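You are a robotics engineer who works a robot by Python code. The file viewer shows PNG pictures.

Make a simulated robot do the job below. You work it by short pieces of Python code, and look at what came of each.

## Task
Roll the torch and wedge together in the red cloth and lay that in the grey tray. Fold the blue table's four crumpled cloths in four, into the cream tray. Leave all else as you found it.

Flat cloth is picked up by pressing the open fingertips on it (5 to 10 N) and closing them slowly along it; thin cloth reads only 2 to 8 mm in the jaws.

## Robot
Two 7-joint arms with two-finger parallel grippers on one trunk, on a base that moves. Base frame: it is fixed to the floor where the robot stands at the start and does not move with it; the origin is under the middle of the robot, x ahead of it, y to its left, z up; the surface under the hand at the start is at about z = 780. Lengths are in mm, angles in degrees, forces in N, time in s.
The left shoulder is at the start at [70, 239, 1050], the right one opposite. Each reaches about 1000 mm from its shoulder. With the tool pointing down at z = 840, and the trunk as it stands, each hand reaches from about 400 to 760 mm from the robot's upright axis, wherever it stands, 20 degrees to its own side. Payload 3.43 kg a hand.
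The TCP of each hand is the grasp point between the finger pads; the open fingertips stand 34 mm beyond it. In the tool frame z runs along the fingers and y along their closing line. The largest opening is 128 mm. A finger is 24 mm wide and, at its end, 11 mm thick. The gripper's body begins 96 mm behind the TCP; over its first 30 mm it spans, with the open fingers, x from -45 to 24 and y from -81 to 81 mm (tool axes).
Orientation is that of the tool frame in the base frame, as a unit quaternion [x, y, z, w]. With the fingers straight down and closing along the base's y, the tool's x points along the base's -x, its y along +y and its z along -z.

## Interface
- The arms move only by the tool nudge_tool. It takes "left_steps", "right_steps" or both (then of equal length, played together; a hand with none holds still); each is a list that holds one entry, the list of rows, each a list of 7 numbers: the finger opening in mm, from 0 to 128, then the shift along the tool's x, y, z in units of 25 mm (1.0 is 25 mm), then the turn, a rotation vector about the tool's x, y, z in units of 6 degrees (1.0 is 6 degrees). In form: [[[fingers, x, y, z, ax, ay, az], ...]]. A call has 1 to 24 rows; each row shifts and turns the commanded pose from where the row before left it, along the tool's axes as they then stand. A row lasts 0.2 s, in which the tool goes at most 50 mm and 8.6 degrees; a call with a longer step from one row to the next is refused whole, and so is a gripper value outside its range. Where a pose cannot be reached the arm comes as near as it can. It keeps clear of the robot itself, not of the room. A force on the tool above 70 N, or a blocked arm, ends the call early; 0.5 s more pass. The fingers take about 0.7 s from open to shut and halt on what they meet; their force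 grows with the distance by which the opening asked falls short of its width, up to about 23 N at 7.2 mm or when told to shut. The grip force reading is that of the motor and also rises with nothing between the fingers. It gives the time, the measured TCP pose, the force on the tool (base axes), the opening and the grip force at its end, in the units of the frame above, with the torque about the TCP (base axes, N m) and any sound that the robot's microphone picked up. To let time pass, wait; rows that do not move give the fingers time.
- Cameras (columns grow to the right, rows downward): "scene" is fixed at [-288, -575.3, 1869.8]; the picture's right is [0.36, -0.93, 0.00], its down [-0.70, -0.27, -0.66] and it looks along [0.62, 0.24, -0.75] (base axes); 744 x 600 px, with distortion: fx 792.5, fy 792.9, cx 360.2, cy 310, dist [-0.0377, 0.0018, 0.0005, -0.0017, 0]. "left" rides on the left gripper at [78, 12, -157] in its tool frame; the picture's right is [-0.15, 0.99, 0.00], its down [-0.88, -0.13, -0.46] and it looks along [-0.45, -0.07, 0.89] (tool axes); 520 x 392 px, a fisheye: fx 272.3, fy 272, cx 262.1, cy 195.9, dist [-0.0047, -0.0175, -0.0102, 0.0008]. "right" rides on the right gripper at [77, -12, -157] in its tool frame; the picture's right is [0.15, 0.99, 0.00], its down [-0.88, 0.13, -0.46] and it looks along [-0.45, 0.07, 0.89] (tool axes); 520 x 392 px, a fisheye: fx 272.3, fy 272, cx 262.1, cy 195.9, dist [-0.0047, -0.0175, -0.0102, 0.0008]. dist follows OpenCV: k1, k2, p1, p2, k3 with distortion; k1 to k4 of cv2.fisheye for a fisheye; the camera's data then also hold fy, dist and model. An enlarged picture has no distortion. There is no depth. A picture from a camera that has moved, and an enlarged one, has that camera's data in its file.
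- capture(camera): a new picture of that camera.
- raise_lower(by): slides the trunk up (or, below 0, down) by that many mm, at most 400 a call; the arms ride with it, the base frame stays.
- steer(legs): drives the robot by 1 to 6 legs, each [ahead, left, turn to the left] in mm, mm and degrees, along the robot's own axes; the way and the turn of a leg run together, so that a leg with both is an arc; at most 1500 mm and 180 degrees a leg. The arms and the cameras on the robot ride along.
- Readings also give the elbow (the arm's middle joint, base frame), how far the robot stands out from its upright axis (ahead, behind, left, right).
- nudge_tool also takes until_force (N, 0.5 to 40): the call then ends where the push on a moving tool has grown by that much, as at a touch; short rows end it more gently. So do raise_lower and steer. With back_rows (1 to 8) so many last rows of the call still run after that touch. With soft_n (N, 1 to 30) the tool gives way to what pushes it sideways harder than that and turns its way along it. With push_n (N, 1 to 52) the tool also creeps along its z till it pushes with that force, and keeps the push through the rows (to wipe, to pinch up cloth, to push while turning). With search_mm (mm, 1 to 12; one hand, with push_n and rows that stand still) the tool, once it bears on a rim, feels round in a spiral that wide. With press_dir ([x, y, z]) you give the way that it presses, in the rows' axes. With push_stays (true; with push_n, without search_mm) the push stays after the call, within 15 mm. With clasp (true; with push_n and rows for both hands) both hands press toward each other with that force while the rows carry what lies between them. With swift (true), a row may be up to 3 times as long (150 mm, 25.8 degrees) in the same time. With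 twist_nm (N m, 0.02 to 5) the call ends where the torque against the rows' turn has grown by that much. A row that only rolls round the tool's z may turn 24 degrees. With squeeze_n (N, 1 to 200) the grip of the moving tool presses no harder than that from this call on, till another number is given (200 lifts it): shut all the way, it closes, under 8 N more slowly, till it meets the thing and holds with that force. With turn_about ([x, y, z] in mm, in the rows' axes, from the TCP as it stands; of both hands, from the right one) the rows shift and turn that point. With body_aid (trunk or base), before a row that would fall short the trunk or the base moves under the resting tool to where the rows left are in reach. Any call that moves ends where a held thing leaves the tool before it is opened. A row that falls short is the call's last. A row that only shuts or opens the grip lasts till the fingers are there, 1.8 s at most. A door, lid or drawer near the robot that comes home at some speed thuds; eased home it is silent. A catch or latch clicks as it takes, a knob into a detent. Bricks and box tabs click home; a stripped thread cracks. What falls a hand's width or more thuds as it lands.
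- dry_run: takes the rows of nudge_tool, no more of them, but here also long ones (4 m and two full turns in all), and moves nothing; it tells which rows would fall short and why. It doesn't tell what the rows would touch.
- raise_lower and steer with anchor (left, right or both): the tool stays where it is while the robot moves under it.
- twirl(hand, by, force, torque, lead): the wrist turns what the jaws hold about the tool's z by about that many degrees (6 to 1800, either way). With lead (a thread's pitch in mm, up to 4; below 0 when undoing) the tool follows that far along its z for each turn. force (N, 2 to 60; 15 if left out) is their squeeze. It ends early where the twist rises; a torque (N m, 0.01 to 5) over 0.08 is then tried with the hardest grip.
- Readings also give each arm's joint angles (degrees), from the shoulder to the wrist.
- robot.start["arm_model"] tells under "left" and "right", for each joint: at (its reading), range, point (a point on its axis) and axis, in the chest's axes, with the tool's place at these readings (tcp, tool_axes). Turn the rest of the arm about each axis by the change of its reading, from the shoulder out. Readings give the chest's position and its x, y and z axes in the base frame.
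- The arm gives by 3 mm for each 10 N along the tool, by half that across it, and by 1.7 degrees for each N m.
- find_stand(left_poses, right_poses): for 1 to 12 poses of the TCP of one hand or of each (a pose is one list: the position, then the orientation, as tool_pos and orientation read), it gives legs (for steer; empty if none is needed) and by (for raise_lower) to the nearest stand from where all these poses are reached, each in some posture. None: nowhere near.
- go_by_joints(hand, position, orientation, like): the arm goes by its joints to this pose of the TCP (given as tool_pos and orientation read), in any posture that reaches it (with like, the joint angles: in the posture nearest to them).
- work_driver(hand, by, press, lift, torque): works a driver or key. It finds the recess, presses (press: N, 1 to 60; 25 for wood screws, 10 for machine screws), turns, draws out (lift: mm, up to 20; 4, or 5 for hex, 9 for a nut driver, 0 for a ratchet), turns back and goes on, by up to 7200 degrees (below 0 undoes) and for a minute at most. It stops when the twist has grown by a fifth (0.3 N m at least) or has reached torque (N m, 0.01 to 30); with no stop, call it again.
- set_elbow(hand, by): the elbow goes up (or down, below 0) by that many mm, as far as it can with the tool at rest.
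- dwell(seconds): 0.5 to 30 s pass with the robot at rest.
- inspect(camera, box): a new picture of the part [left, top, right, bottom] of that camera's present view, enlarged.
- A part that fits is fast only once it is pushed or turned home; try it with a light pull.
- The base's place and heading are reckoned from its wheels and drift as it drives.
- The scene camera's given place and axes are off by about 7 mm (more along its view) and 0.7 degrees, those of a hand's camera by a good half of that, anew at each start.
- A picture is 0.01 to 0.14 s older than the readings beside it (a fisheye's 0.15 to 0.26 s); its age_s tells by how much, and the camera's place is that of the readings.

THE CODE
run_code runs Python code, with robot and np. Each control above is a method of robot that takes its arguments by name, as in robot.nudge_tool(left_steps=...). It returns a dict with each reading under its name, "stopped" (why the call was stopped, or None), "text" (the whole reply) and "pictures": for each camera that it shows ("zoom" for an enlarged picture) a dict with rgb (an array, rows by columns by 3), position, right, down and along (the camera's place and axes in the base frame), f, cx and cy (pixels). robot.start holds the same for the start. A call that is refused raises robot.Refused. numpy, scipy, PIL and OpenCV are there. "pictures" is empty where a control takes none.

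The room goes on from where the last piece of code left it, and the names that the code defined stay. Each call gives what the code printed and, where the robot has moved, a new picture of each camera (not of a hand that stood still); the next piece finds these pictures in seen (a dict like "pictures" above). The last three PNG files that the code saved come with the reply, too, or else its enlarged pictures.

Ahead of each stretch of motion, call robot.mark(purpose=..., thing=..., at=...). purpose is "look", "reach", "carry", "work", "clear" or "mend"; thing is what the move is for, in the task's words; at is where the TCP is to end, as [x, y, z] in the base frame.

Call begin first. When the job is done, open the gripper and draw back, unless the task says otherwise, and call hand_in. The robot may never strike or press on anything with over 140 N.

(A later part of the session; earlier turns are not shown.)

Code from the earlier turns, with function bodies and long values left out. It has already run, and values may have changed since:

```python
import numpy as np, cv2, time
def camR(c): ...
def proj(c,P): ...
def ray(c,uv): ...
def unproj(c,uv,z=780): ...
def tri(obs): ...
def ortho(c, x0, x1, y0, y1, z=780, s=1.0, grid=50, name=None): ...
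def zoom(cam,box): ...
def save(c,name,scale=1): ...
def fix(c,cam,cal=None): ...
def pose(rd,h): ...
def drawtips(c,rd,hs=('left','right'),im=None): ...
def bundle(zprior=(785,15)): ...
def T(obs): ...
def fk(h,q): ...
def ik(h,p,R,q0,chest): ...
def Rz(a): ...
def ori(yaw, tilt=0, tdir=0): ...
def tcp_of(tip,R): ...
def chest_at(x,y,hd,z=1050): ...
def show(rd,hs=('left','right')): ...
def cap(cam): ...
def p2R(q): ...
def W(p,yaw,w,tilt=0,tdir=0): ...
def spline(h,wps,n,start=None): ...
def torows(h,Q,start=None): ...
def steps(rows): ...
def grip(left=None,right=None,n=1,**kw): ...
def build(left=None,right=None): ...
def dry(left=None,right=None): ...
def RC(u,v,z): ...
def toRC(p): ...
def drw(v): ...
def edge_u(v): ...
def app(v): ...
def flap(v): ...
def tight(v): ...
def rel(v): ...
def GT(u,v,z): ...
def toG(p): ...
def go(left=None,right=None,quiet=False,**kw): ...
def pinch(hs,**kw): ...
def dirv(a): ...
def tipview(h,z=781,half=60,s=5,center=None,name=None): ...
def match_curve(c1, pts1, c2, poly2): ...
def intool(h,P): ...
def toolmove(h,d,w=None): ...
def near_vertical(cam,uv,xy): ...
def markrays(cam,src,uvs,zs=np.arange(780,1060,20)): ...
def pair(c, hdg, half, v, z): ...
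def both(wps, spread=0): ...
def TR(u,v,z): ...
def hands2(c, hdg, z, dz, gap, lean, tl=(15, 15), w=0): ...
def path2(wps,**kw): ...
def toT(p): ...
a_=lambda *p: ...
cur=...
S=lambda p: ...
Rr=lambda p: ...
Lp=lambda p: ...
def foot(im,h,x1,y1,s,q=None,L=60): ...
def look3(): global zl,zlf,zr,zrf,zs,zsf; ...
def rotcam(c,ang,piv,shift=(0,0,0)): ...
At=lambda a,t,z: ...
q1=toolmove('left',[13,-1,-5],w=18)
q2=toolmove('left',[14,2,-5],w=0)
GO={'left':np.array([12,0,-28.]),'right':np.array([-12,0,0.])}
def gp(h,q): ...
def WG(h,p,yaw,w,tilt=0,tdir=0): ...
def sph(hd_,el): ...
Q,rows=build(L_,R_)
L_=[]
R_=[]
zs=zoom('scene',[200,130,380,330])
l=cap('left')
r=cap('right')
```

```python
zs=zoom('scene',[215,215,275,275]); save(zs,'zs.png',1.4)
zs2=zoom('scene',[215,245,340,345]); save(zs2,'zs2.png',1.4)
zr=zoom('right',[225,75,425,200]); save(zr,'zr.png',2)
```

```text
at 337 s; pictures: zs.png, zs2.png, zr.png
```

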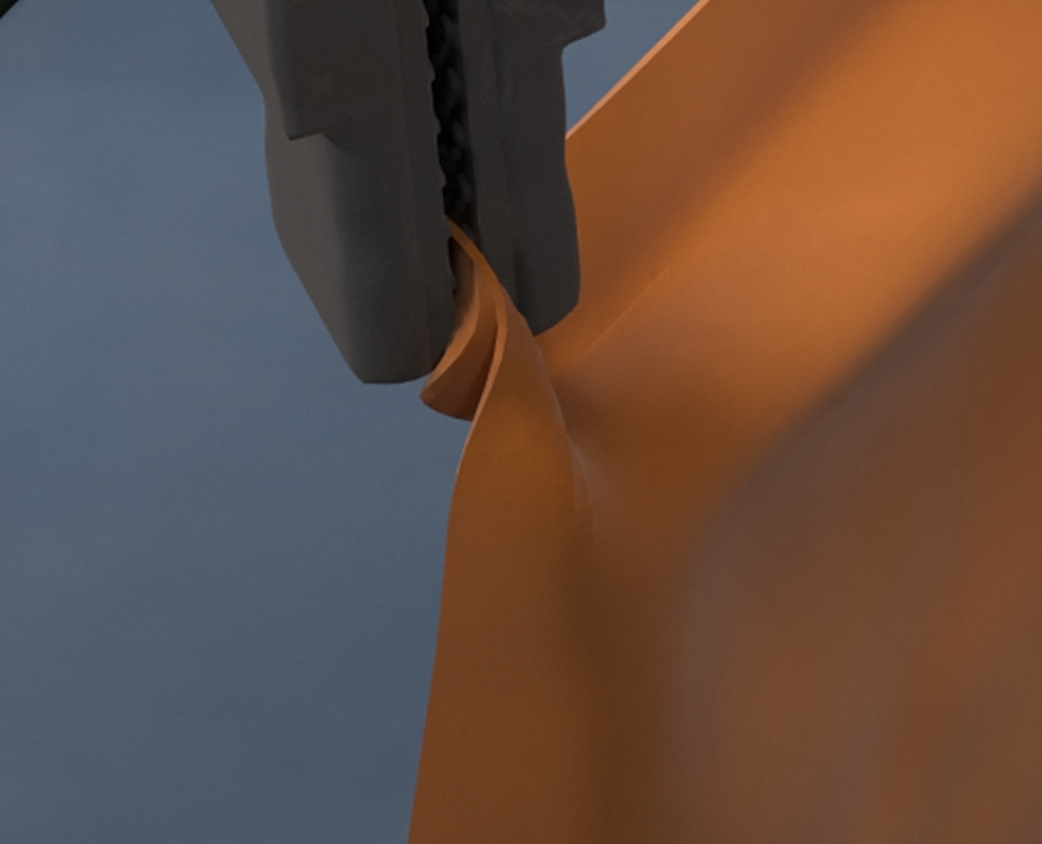

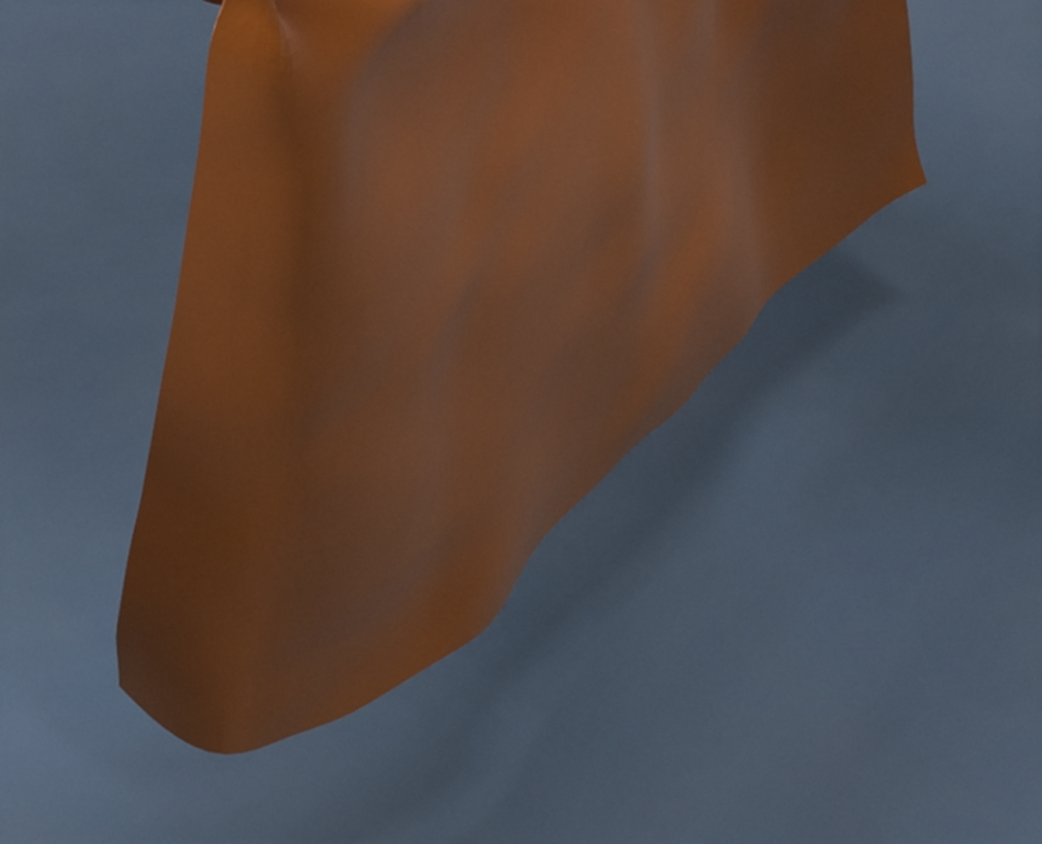

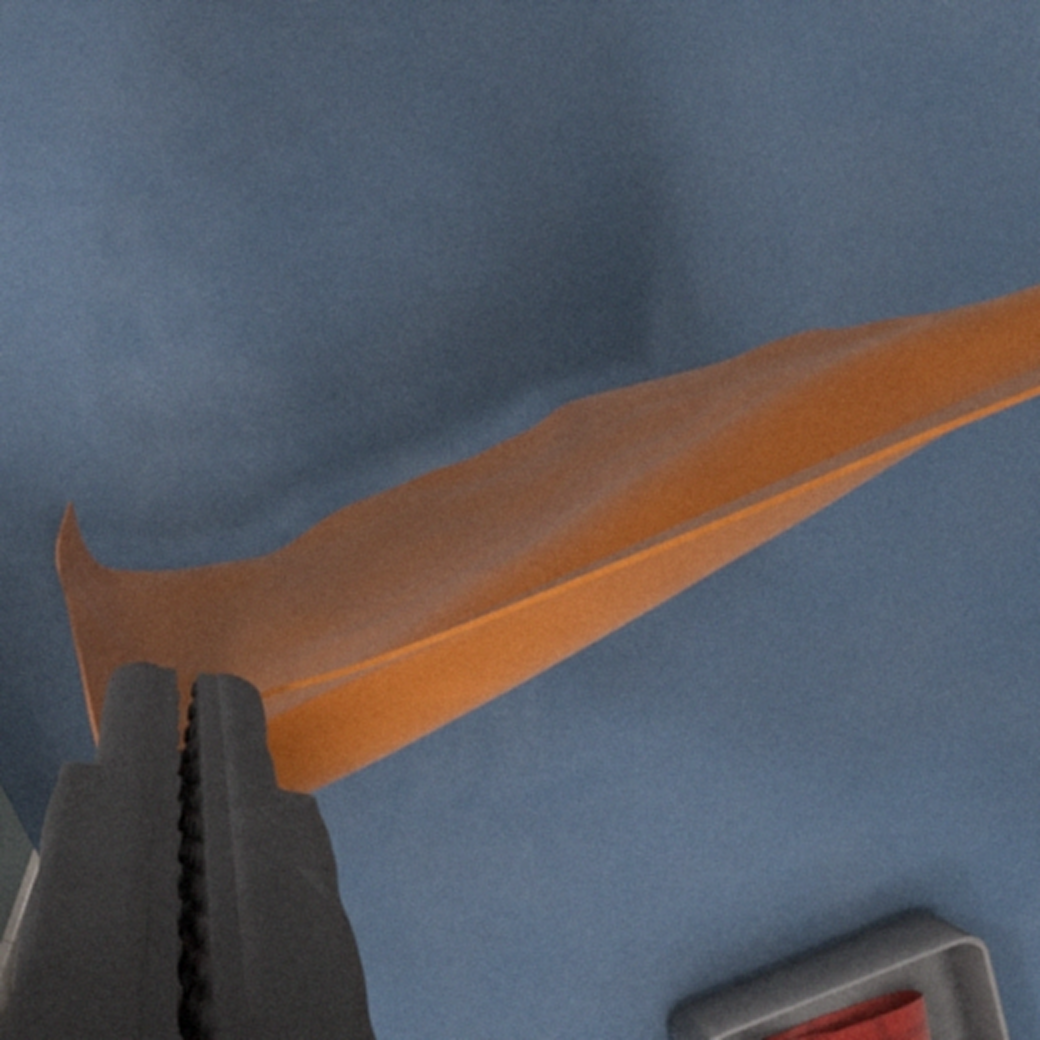

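```python
zs2f=fix(zs2,'scene'); zrf=fix(zr,'right')
print('near',T([(zs2f,S((120,687))),(zrf,Rr((70,505)))]))
print('far',T([(zs2f,S((927,182))),(zrf,Rr((825,330)))]), near_vertical(zs2f,S((927,182)),(660,-150)))
print(match_curve(zs2f,[S(p) for p in [(170,730),(225,753),(350,712),(490,625),(545,535),(680,405),(770,297)]],zrf,[Rr(p) for p in [(70,505),(80,545),(110,570),(180,570),(270,553),(330,515),(450,465),(530,432),(560,405),(720,360),(815,330)]]))
```

```text
near (array([423.5, -68.4, 847.6]), [0.9, 0.9])
far (array([ 665.1, -153.5,  813.6]), [18.7, 18.7]) [ 656.8 -143.   797.8]
[[ 420.   -79.9  842.9    0. ]
 [ 421.6  -90.8  838.7    0. ]
 [ 442.7 -108.1  835.6    0.1]
 [ 478.5 -121.8  829.7    0. ]
 [ 503.8 -122.5  831.2    0. ]
 [ 551.4 -131.5  826.4    0. ]
 [ 591.1 -134.6  821.9    0.1]]
at 337 s; pictures: none, as the robot has not moved
```

```python
c=np.array([529,-128,0.]); H=-7
def GP(v,z,d=213): 
    m=c+v*dirv(H+90); return m+d/2*dirv(H)+[0,0,z+28], m-d/2*dirv(H)+[0,0,z+3]
L_=[];R_=[]
for t,v,z,ly,ry in [(4,-10,1008,(-7,8,-30),(-115,6,45)),(8,-55,968,(-7,9,-10),(-98,6,45)),(13,-125,920,(-7,10,0),(-82,6,45)),(19,-205,885,(-7,11,0),(-70,6,45))]:
    a,b=GP(v,z,212); L_.append((t,WG('left',a,ly[0],0,ly[1],ly[2]))); R_.append((t,WG('right',b,ry[0],0,ry[1],ry[2])))
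dry(L_,R_)
robot.mark(purpose='work',thing='orange cloth (lay its lower half down)',at=L_[-1][1][:3].round().tolist())
go(L_,R_); time.sleep(1.5)
s=fix(cap('scene'),'scene'); l=fix(cap('left'),'left'); r=fix(cap('right'),'right')
save(np.hstack([ortho(l,360,720,-400,-60,s=2),ortho(r,360,720,-400,-60,s=2)]),'o.png')
zs=zoom('scene',[220,230,430,400]); save(zs,'zs.png',1.4)
```

```text
19 rows every row is in reach
rows 19 t 341.0 stopped: None
  left tip [ 624.6 -346.4  888.1] z [ 0.18  0.01 -0.98] y [0.12 0.99 0.03] w 2.0 g 23.1 F [-4.5, 0.7, -0.4] q [120, -6, -121, 75, 119, -68, 69]
  right tip [ 396.8 -308.7  888.2] z [ 0.09  0.08 -0.99] y [0.93 0.34 0.11] w 2.0 g 9.8 F [5.6, 0.2, 1.0] q [109, 35, -92, 134, -78, 82, -18]
at 341 s; pictures: scene, right, left, o.png, zs.png
```

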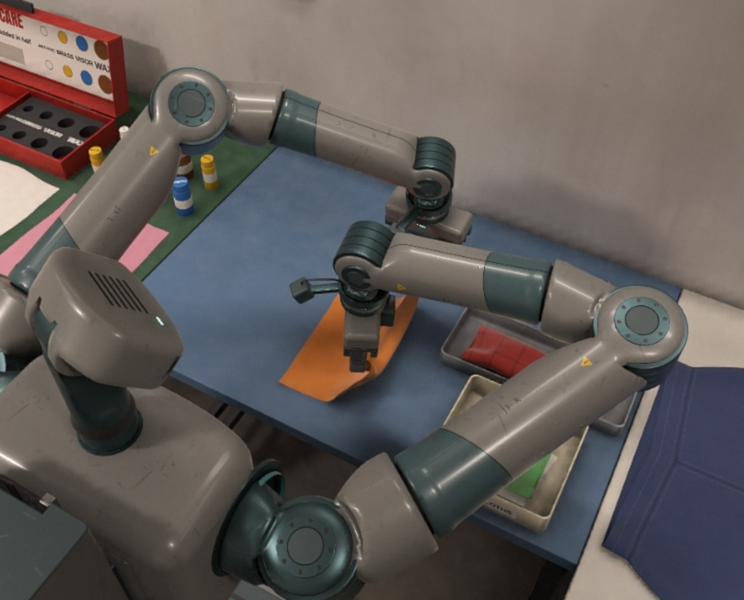

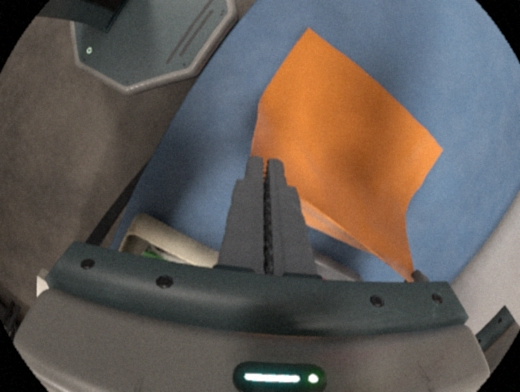

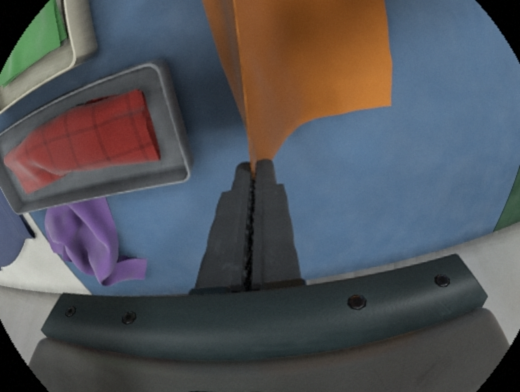

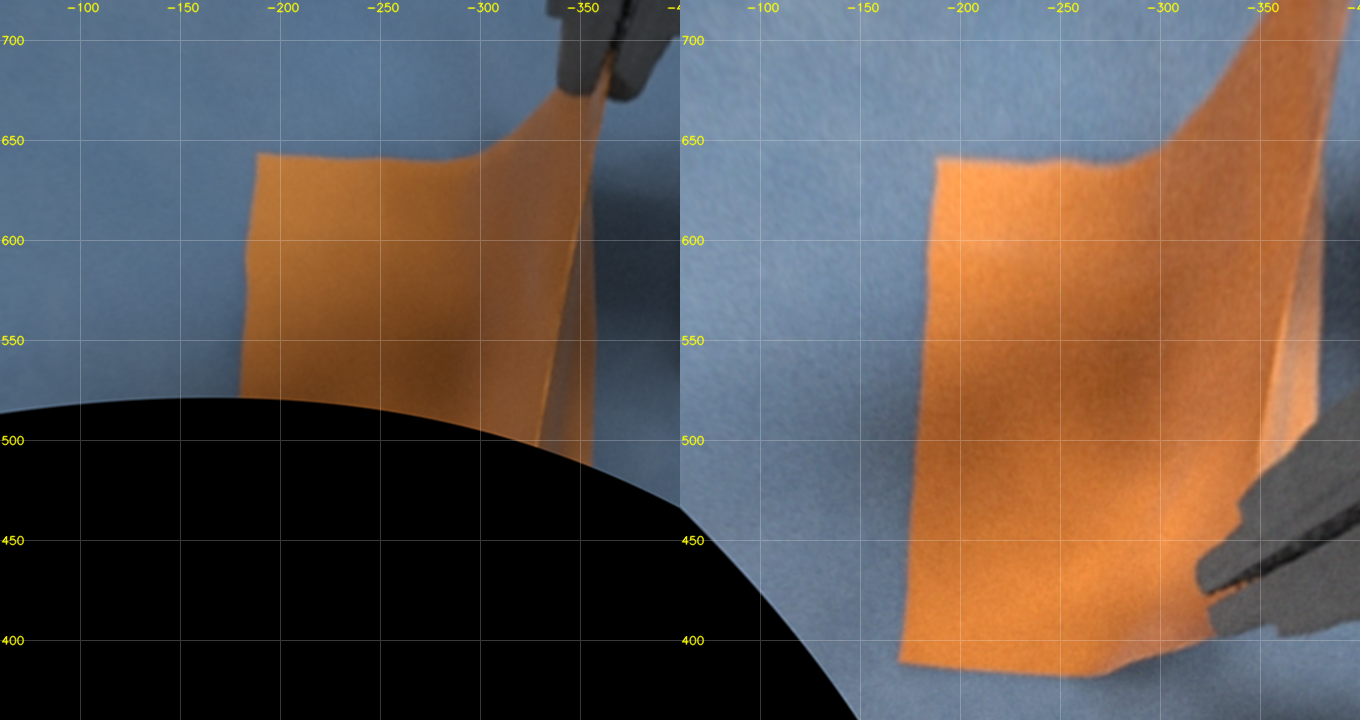

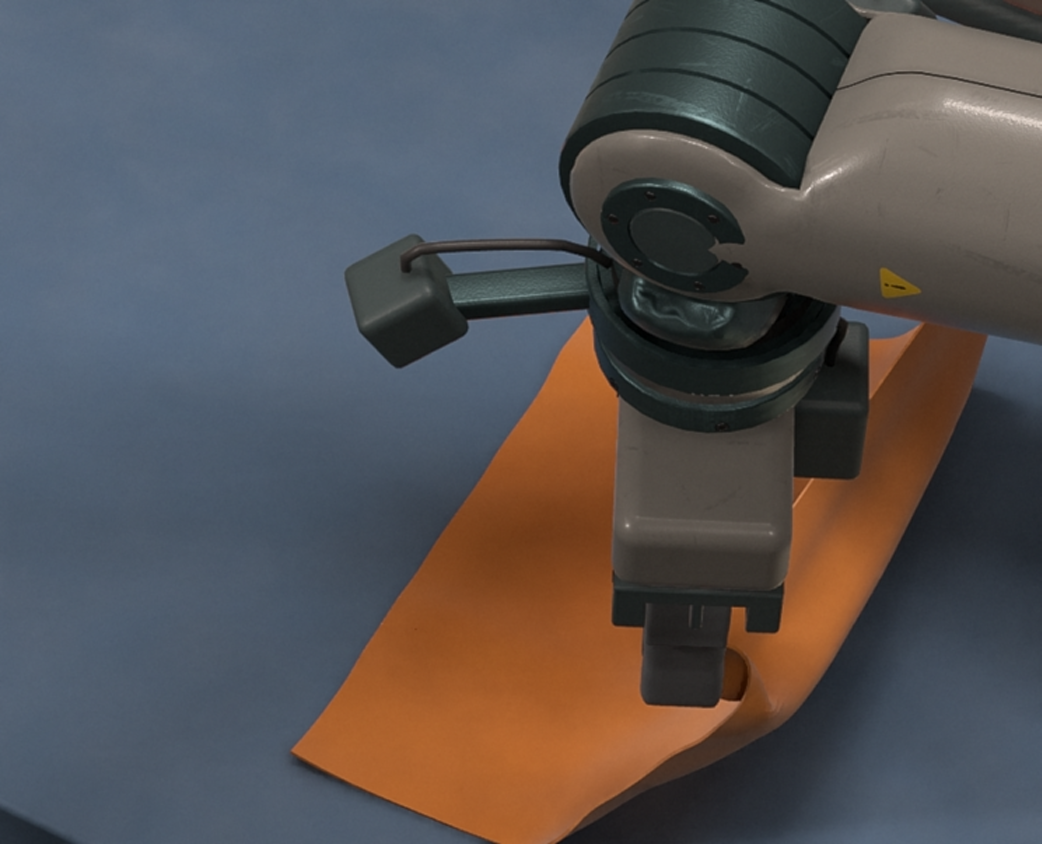

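```python
zs=zoom('scene',[335,335,395,390]); save(zs,'zs.png',1.2)
zr=zoom('right',[240,130,360,250]); save(zr,'zr.png',1.8)
z1=fix(zoom('right',[290,15,330,55]),'right'); z2=fix(zoom('left',[370,85,410,125]),'left')
save(np.hstack([ortho(z1,370,410,-190,-150,z=782,s=12,grid=10),ortho(z2,623,663,-208,-168,z=782,s=12,grid=10)]),'o.png')
```

```text
at 341 s; pictures: zs.png, zr.png, o.png
```

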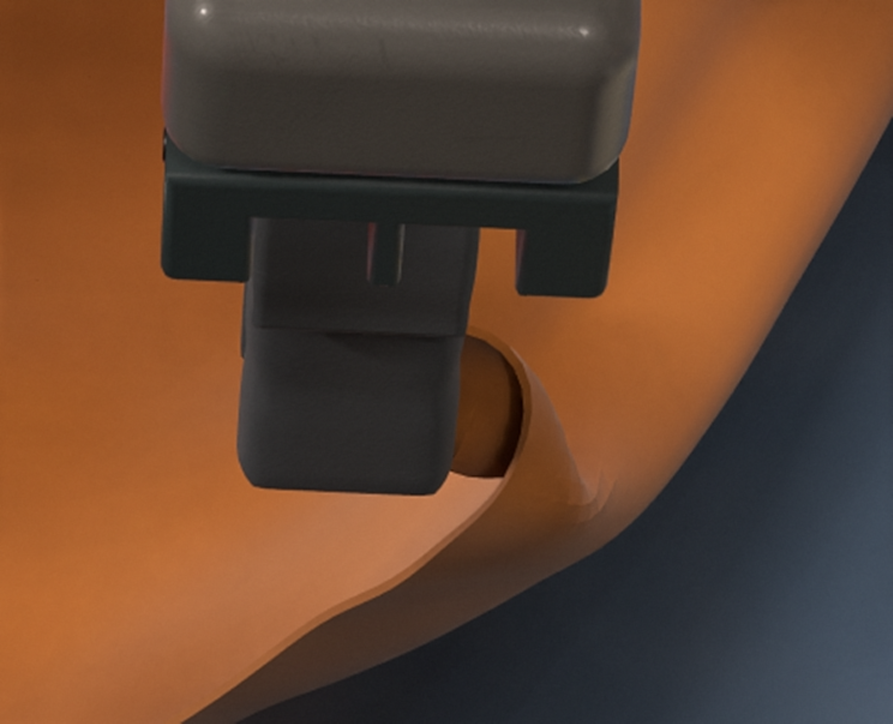

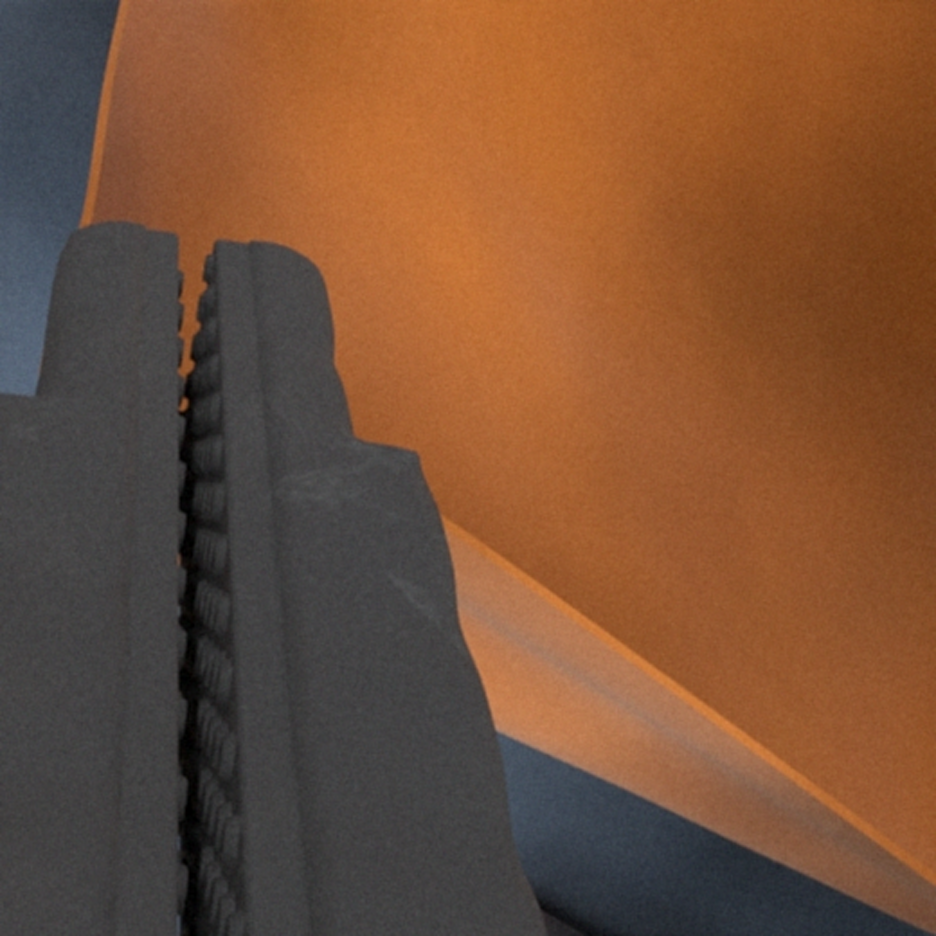

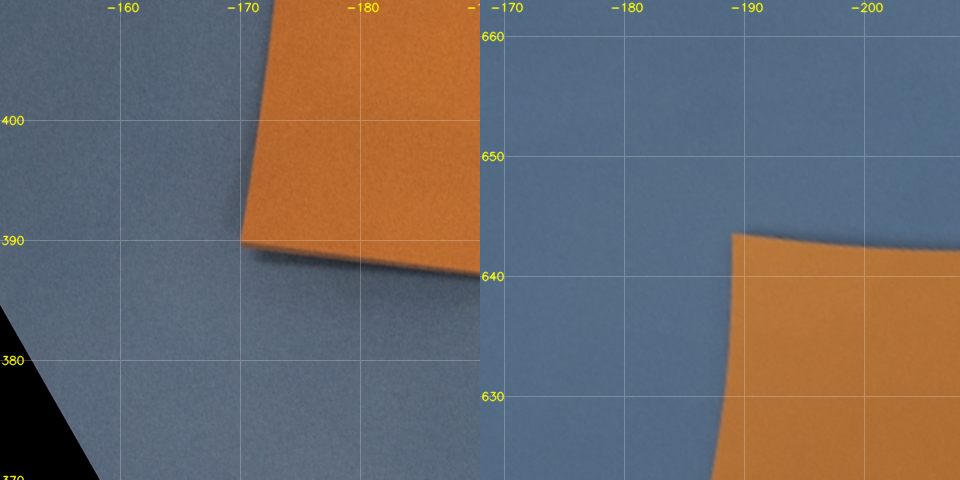

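```python
A=np.array([390,-170,0.]); B=np.array([643.5,-189,0.]); H=-4.3; e=dirv(H); n=dirv(H+90)
L_=[];R_=[]
for t,v,z,lt,rt in [(5,-105,884,(12,-20),(8,30)),(10,-55,848,(18,-60),(11,25)),(14,-17,814,(26,-85),(14,20)),(18,0,794,(30,-94),(15,20))]:
    k=lt[0]/30 if t>5 else 0.15
    tipL=B+3*e+(v-24*k)*n+[0,0,z]
    qL=W(tipL,H,0,*lt); gl=gp('left',qL)
    gr=A+(v-5)*n+[0,0,z-1]
    # distance 210 between the grips
    dz=gl[2]-gr[2]; dn=(gl-gr)@n; gr=gr+((gl-gr)@e-np.sqrt(210**2-dz**2-dn**2))*e
    L_.append((t,qL)); R_.append((t,WG('right',gr,-68,0,*rt)))
print(L_[-1][1].round(1),R_[-1][1].round(1))
Q,rows=build(L_,R_); print([round(np.linalg.norm(gp('left',a)-gp('right',b))) for a,b in zip(Q['left'],Q['right'])])
dry(L_,R_)
robot.mark(purpose='work',thing='orange cloth (first fold)',at=[645,-196,823])
go(L_,R_); time.sleep(1)
s=fix(cap('scene'),'scene'); l=fix(cap('left'),'left'); r=fix(cap('right'),'right')
save(np.hstack([ortho(l,360,700,-350,-130,z=784,s=2.5),ortho(r,360,700,-350,-130,z=784,s=2.5)]),'o.png')
zs=zoom('scene',[250,250,430,420]); save(zs,'zs.png',1.4)
```

```text
[ 644.7 -213.2  794.    -4.3   -2.1  -29.9    0. ] [ 421.8 -166.6  792.9  -68.    14.1    5.1    0. ]
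[213, 212, 211, 211, 210, 210, 210, 210, 210, 210, 210, 210, 210, 210, 210, 210, 210, 210]
18 rows every row is in reach
rows 18 t 345.4 stopped: None
  left tip [ 644.2 -212.7  795. ] z [-0.03 -0.49 -0.87] y [ 0.06  0.87 -0.5 ] w 2.0 g 23.1 F [0.2, -0.9, -2.1] q [104, 28, -115, 92, 121, -46, 52]
  right tip [ 422.9 -166.4  793.1] z [ 0.24  0.09 -0.97] y [0.9  0.36 0.26] w 2.0 g 9.1 F [1.1, 0.0, 0.1] q [101, 12, -100, 130, -102, 78, 1]
at 345 s; pictures: scene, right, left, o.png, zs.png
```

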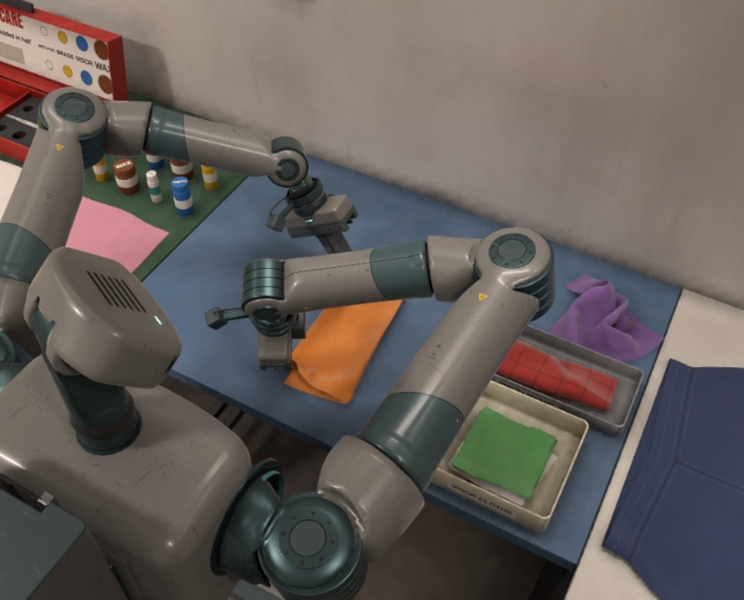

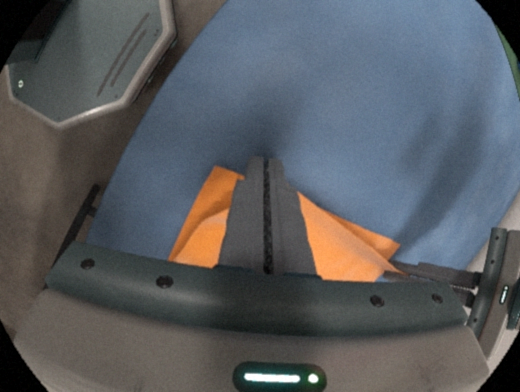

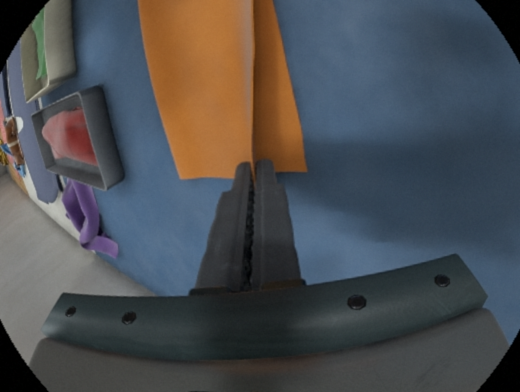

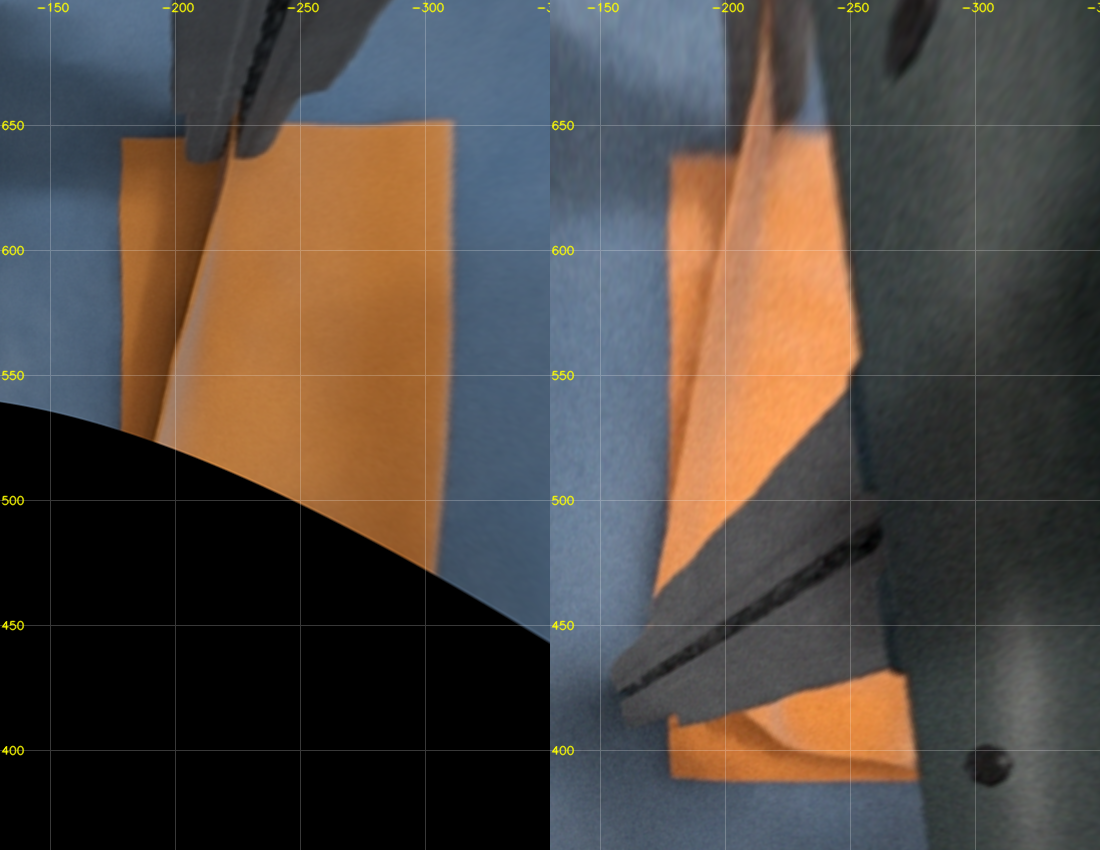

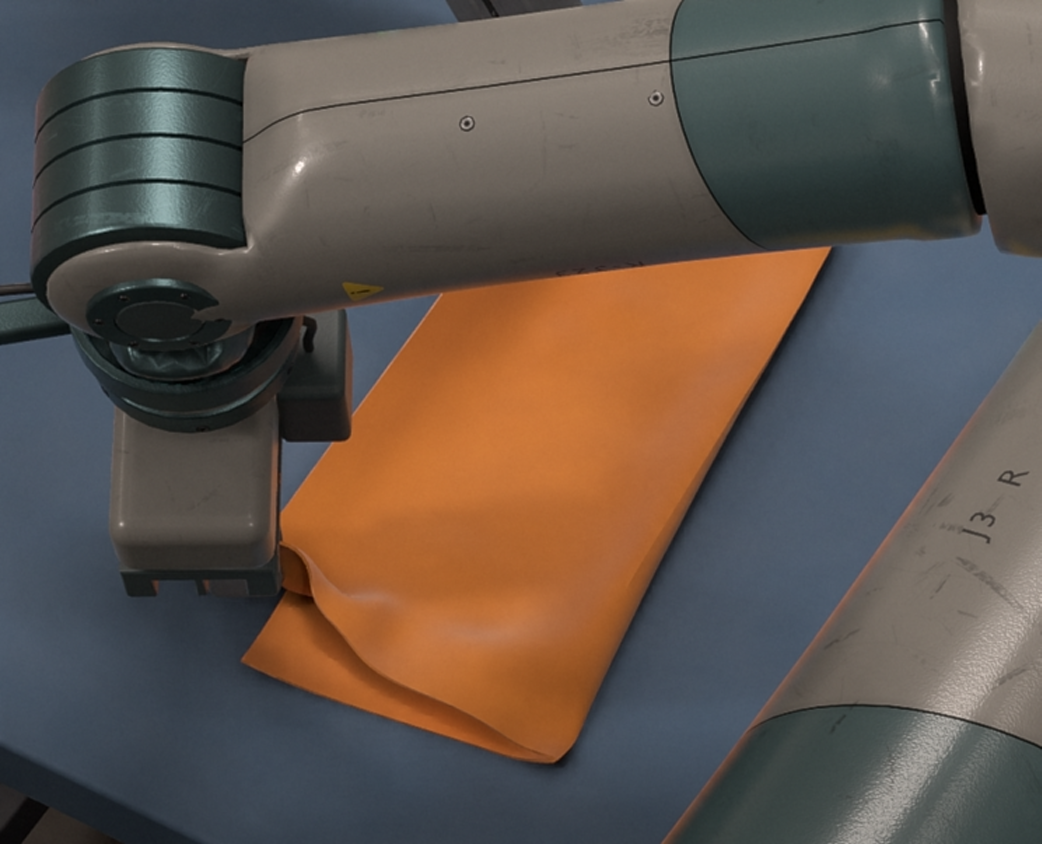

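```python
zsf=fix(zs,'scene')
for nm,p,z in [('low near',(243,660),783),('crease near',(555,762),784),('crease near2',(577,738),787),('crease mid',(700,480),787),('crease far',(828,250),787),('edge',(440,297),812),('edge',(283,515),800)]:
    print(nm,unproj(zsf,S(p),z).round(1))
pts=[(555,762),(520,745),(470,718),(400,687),(350,650),(320,605),(308,570),(295,549),(281,542)]
zl=zoom('left',[135,100,325,200]); zlf=fix(zl,'left')
ortho(zlf,560,680,-330,-160,z=783,s=6,grid=10,name='o.png')
zr=zoom('right',[160,150,260,270]); zrf=fix(zr,'right'); save(zr,'zr.png',1.6)
ortho(zsf,370,470,-320,-150,z=784,s=6,grid=10,name='o2.png')
```

```text
low near [ 392.7 -177.9  783. ]
crease near [ 392.6 -291.7  784. ]
crease near2 [ 402.2 -295.7  787. ]
crease mid [ 519.2 -295.2  787. ]
crease far [ 637.3 -301.   787. ]
edge [ 543.9 -186.6  812. ]
edge [ 442.5 -171.   800. ]
at 345 s; pictures: o.png, zr.png, o2.png
```

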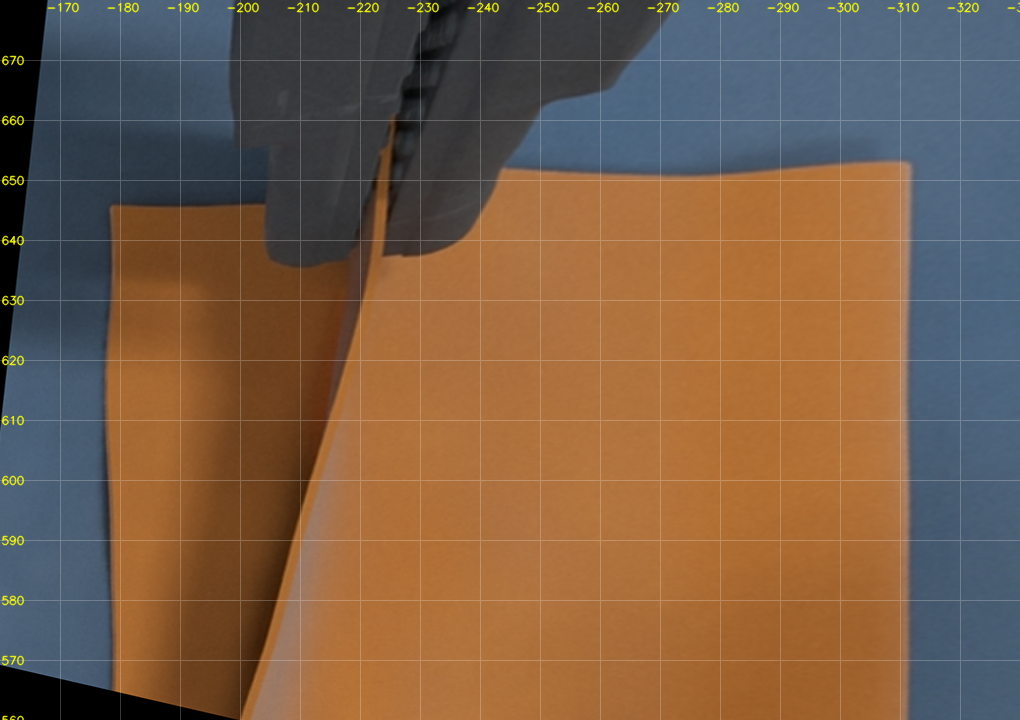

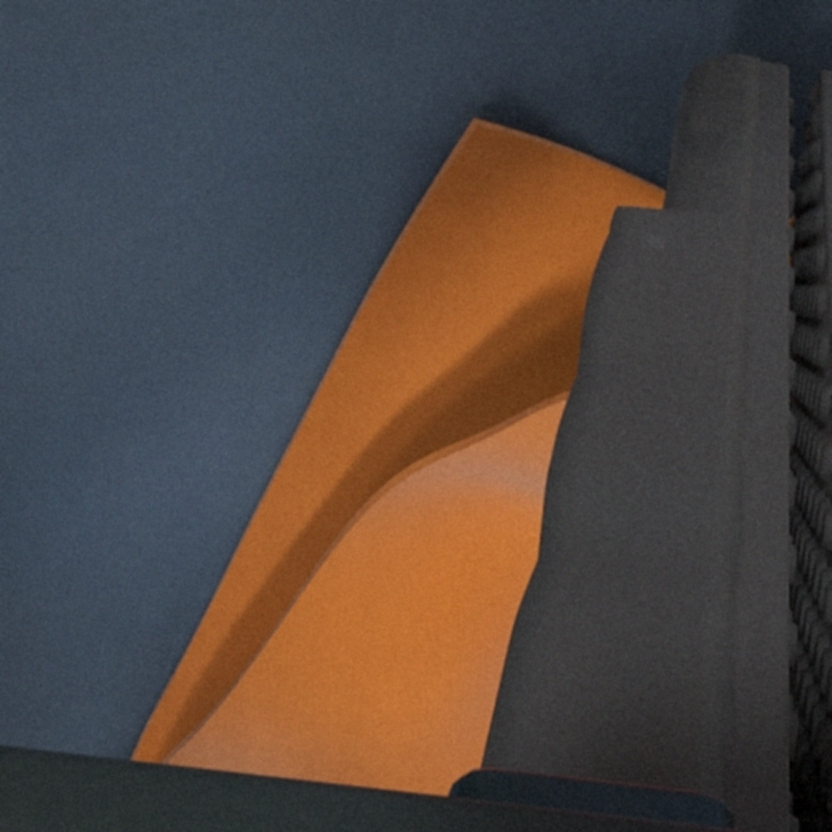

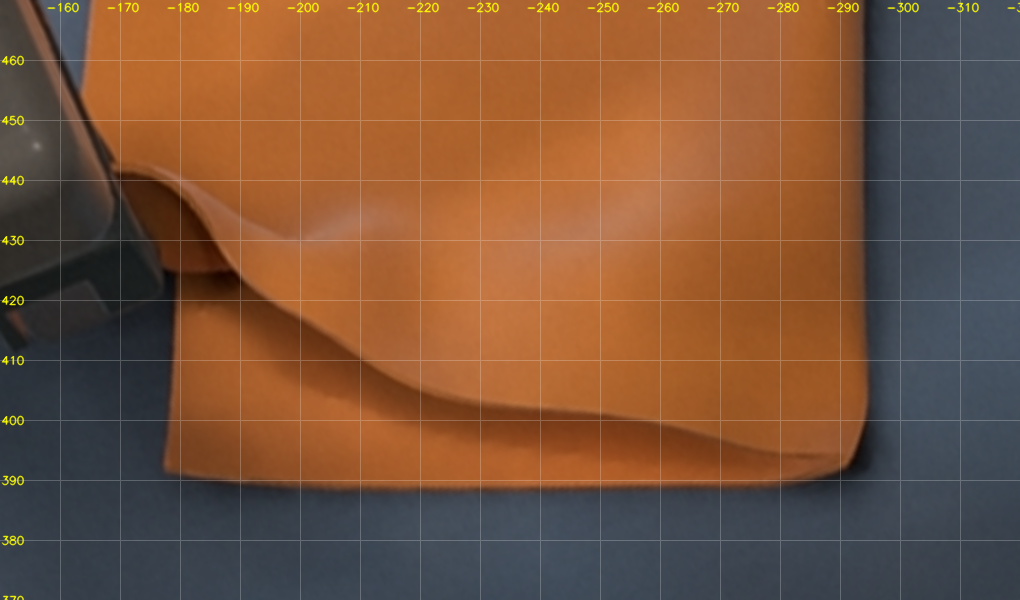

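```python
qL=cur('left').copy(); qR=cur('right').copy()
a=qL.copy(); a[:3]+=[-2.5,6.5,-0.5]; b=qR.copy(); b[:3]+=[-2,-9,0]
robot.mark(purpose='work',thing='orange cloth (first fold)',at=[642,-190,824])
go([(4,a)],[(4,b)])
yR=dirv(22)
def mod(q,d,w=None,yaw=None,tilt=None):
    q=q.copy(); q[:3]+=d
    if w is not None: q[6]=w
    if yaw is not None: q[3]=yaw
    if tilt is not None: q[4:6]=tilt[0]*dirv(tilt[1])[:2]
    return q
L_=[(3,mod(a,[0,2,2],18)),(7,mod(a,[0,16,6],24)),(11,mod(a,[0,26,35],30,-12,(24,-92))),(17,W((625,-185,875),-45,50,16,-80))]
R_=[(3,mod(b,-9*yR+[0,0,1],20)),(7,mod(b,-29*yR+[0,0,3],40)),(11,mod(b,-36*yR+[0,-6,35],46)),(17,W((420,-255,875),-85,54,14,70))]
robot.mark(purpose='clear',thing='orange cloth',at=[420,-262,908])
dry(L_,R_); go(L_,R_); time.sleep(1.5)
s=fix(cap('scene'),'scene'); l=fix(cap('left'),'left'); r=fix(cap('right'),'right')
save(np.hstack([ortho(l,360,700,-350,-130,z=785,s=2.5),ortho(r,360,700,-350,-130,z=785,s=2.5)]),'o.png')
zs=zoom('scene',[250,250,430,420]); save(zs,'zs.png',1.4)
```

```text
rows 4 t 346.5 stopped: None
  left tip [ 642.1 -206.   793.9] z [-0.03 -0.49 -0.87] y [ 0.06  0.87 -0.5 ] w 2.0 g 23.0 F [0.1, -1.2, -2.4] q [104, 29, -116, 93, 121, -46, 51]
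  right tip [ 420.5 -175.2  792.9] z [ 0.24  0.09 -0.97] y [0.9  0.36 0.26] w 2.0 g 9.5 F [0.4, 0.9, -0.5] q [101, 13, -100, 131, -102, 78, 1]
  !! left off by [ 3.  -7.  -0.5]
17 rows every row is in reach
rows 17 t 351.6 stopped: None
  left tip [ 625.9 -184.   874.8] z [ 0.05 -0.28 -0.96] y [ 0.71  0.68 -0.16] w 50.8 g 0.1 F [0.9, -0.9, -1.1] q [114, 27, -113, 97, 114, -60, 24]
  right tip [ 420.6 -254.7  874.1] z [ 0.09  0.23 -0.97] y [0.99 0.07 0.11] w 54.0 g 0.1 F [-0.1, 0.2, -0.2] q [104, 33, -91, 131, -82, 74, -4]
at 352 s; pictures: scene, right, left, o.png, zs.png
```

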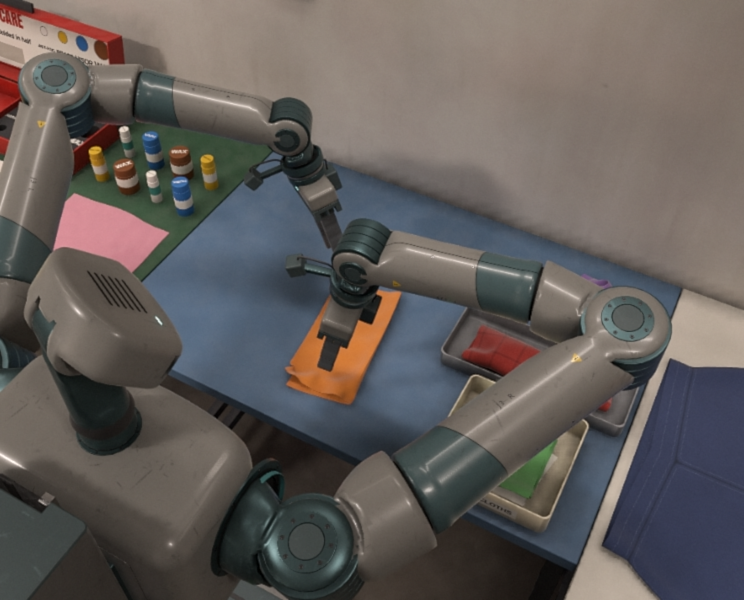

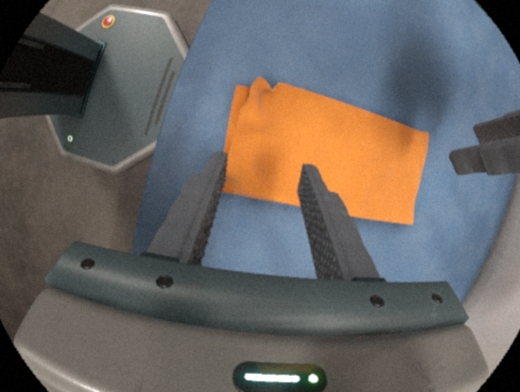

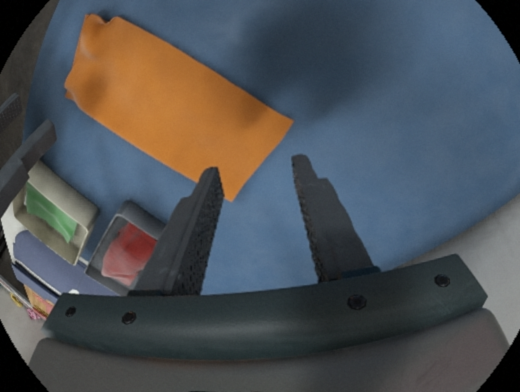

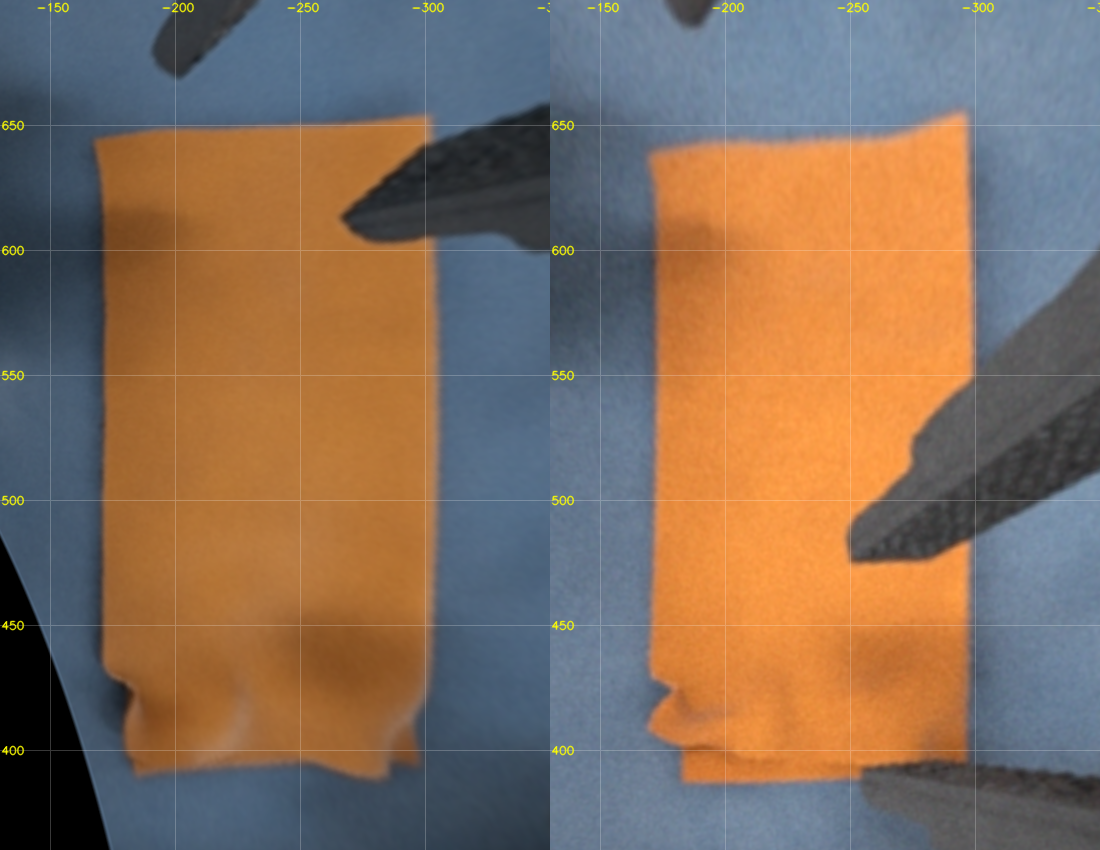

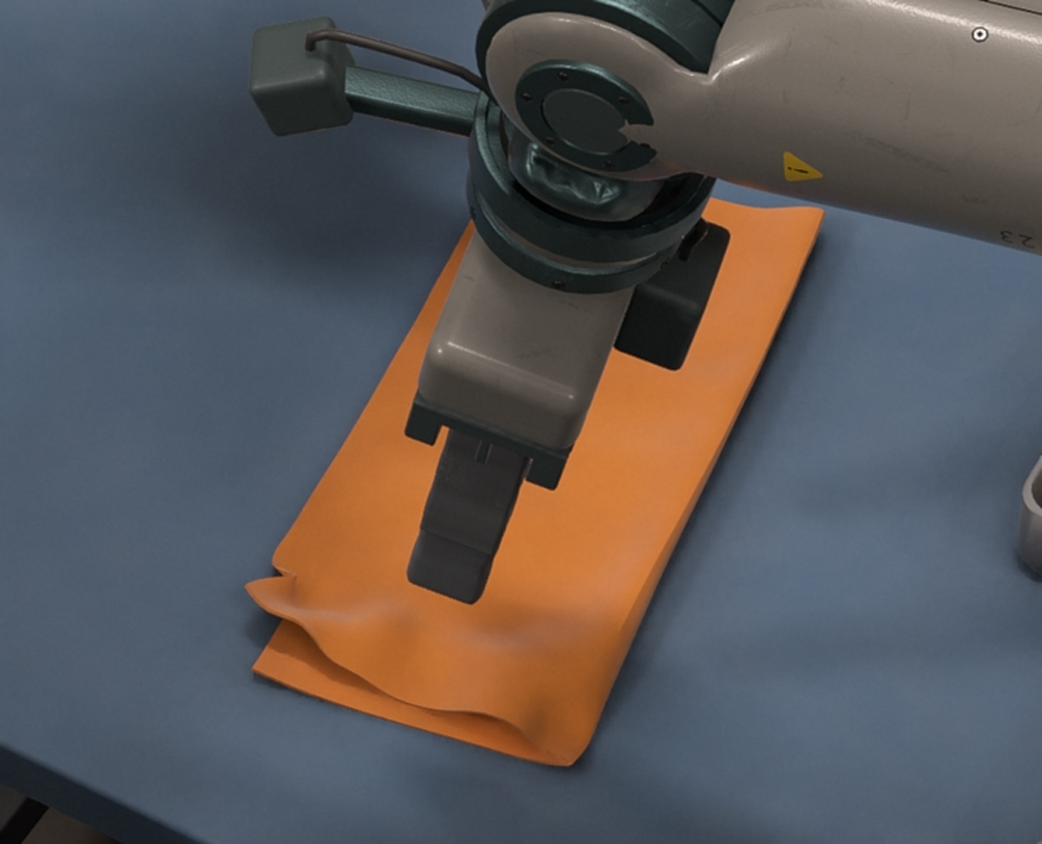

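```python
zr=zoom('right',[225,65,305,145]); zrf=fix(zr,'right'); save(zr,'zr.png',1.8)
zs=zoom('scene',[275,345,335,405]); zsf=fix(zs,'scene'); save(zs,'zs.png',1.4)
zl=zoom('left',[55,5,135,85]); zlf=fix(zl,'left'); save(zl,'zl.png',1.8)
```

```text
at 352 s; pictures: zr.png, zs.png, zl.png
```

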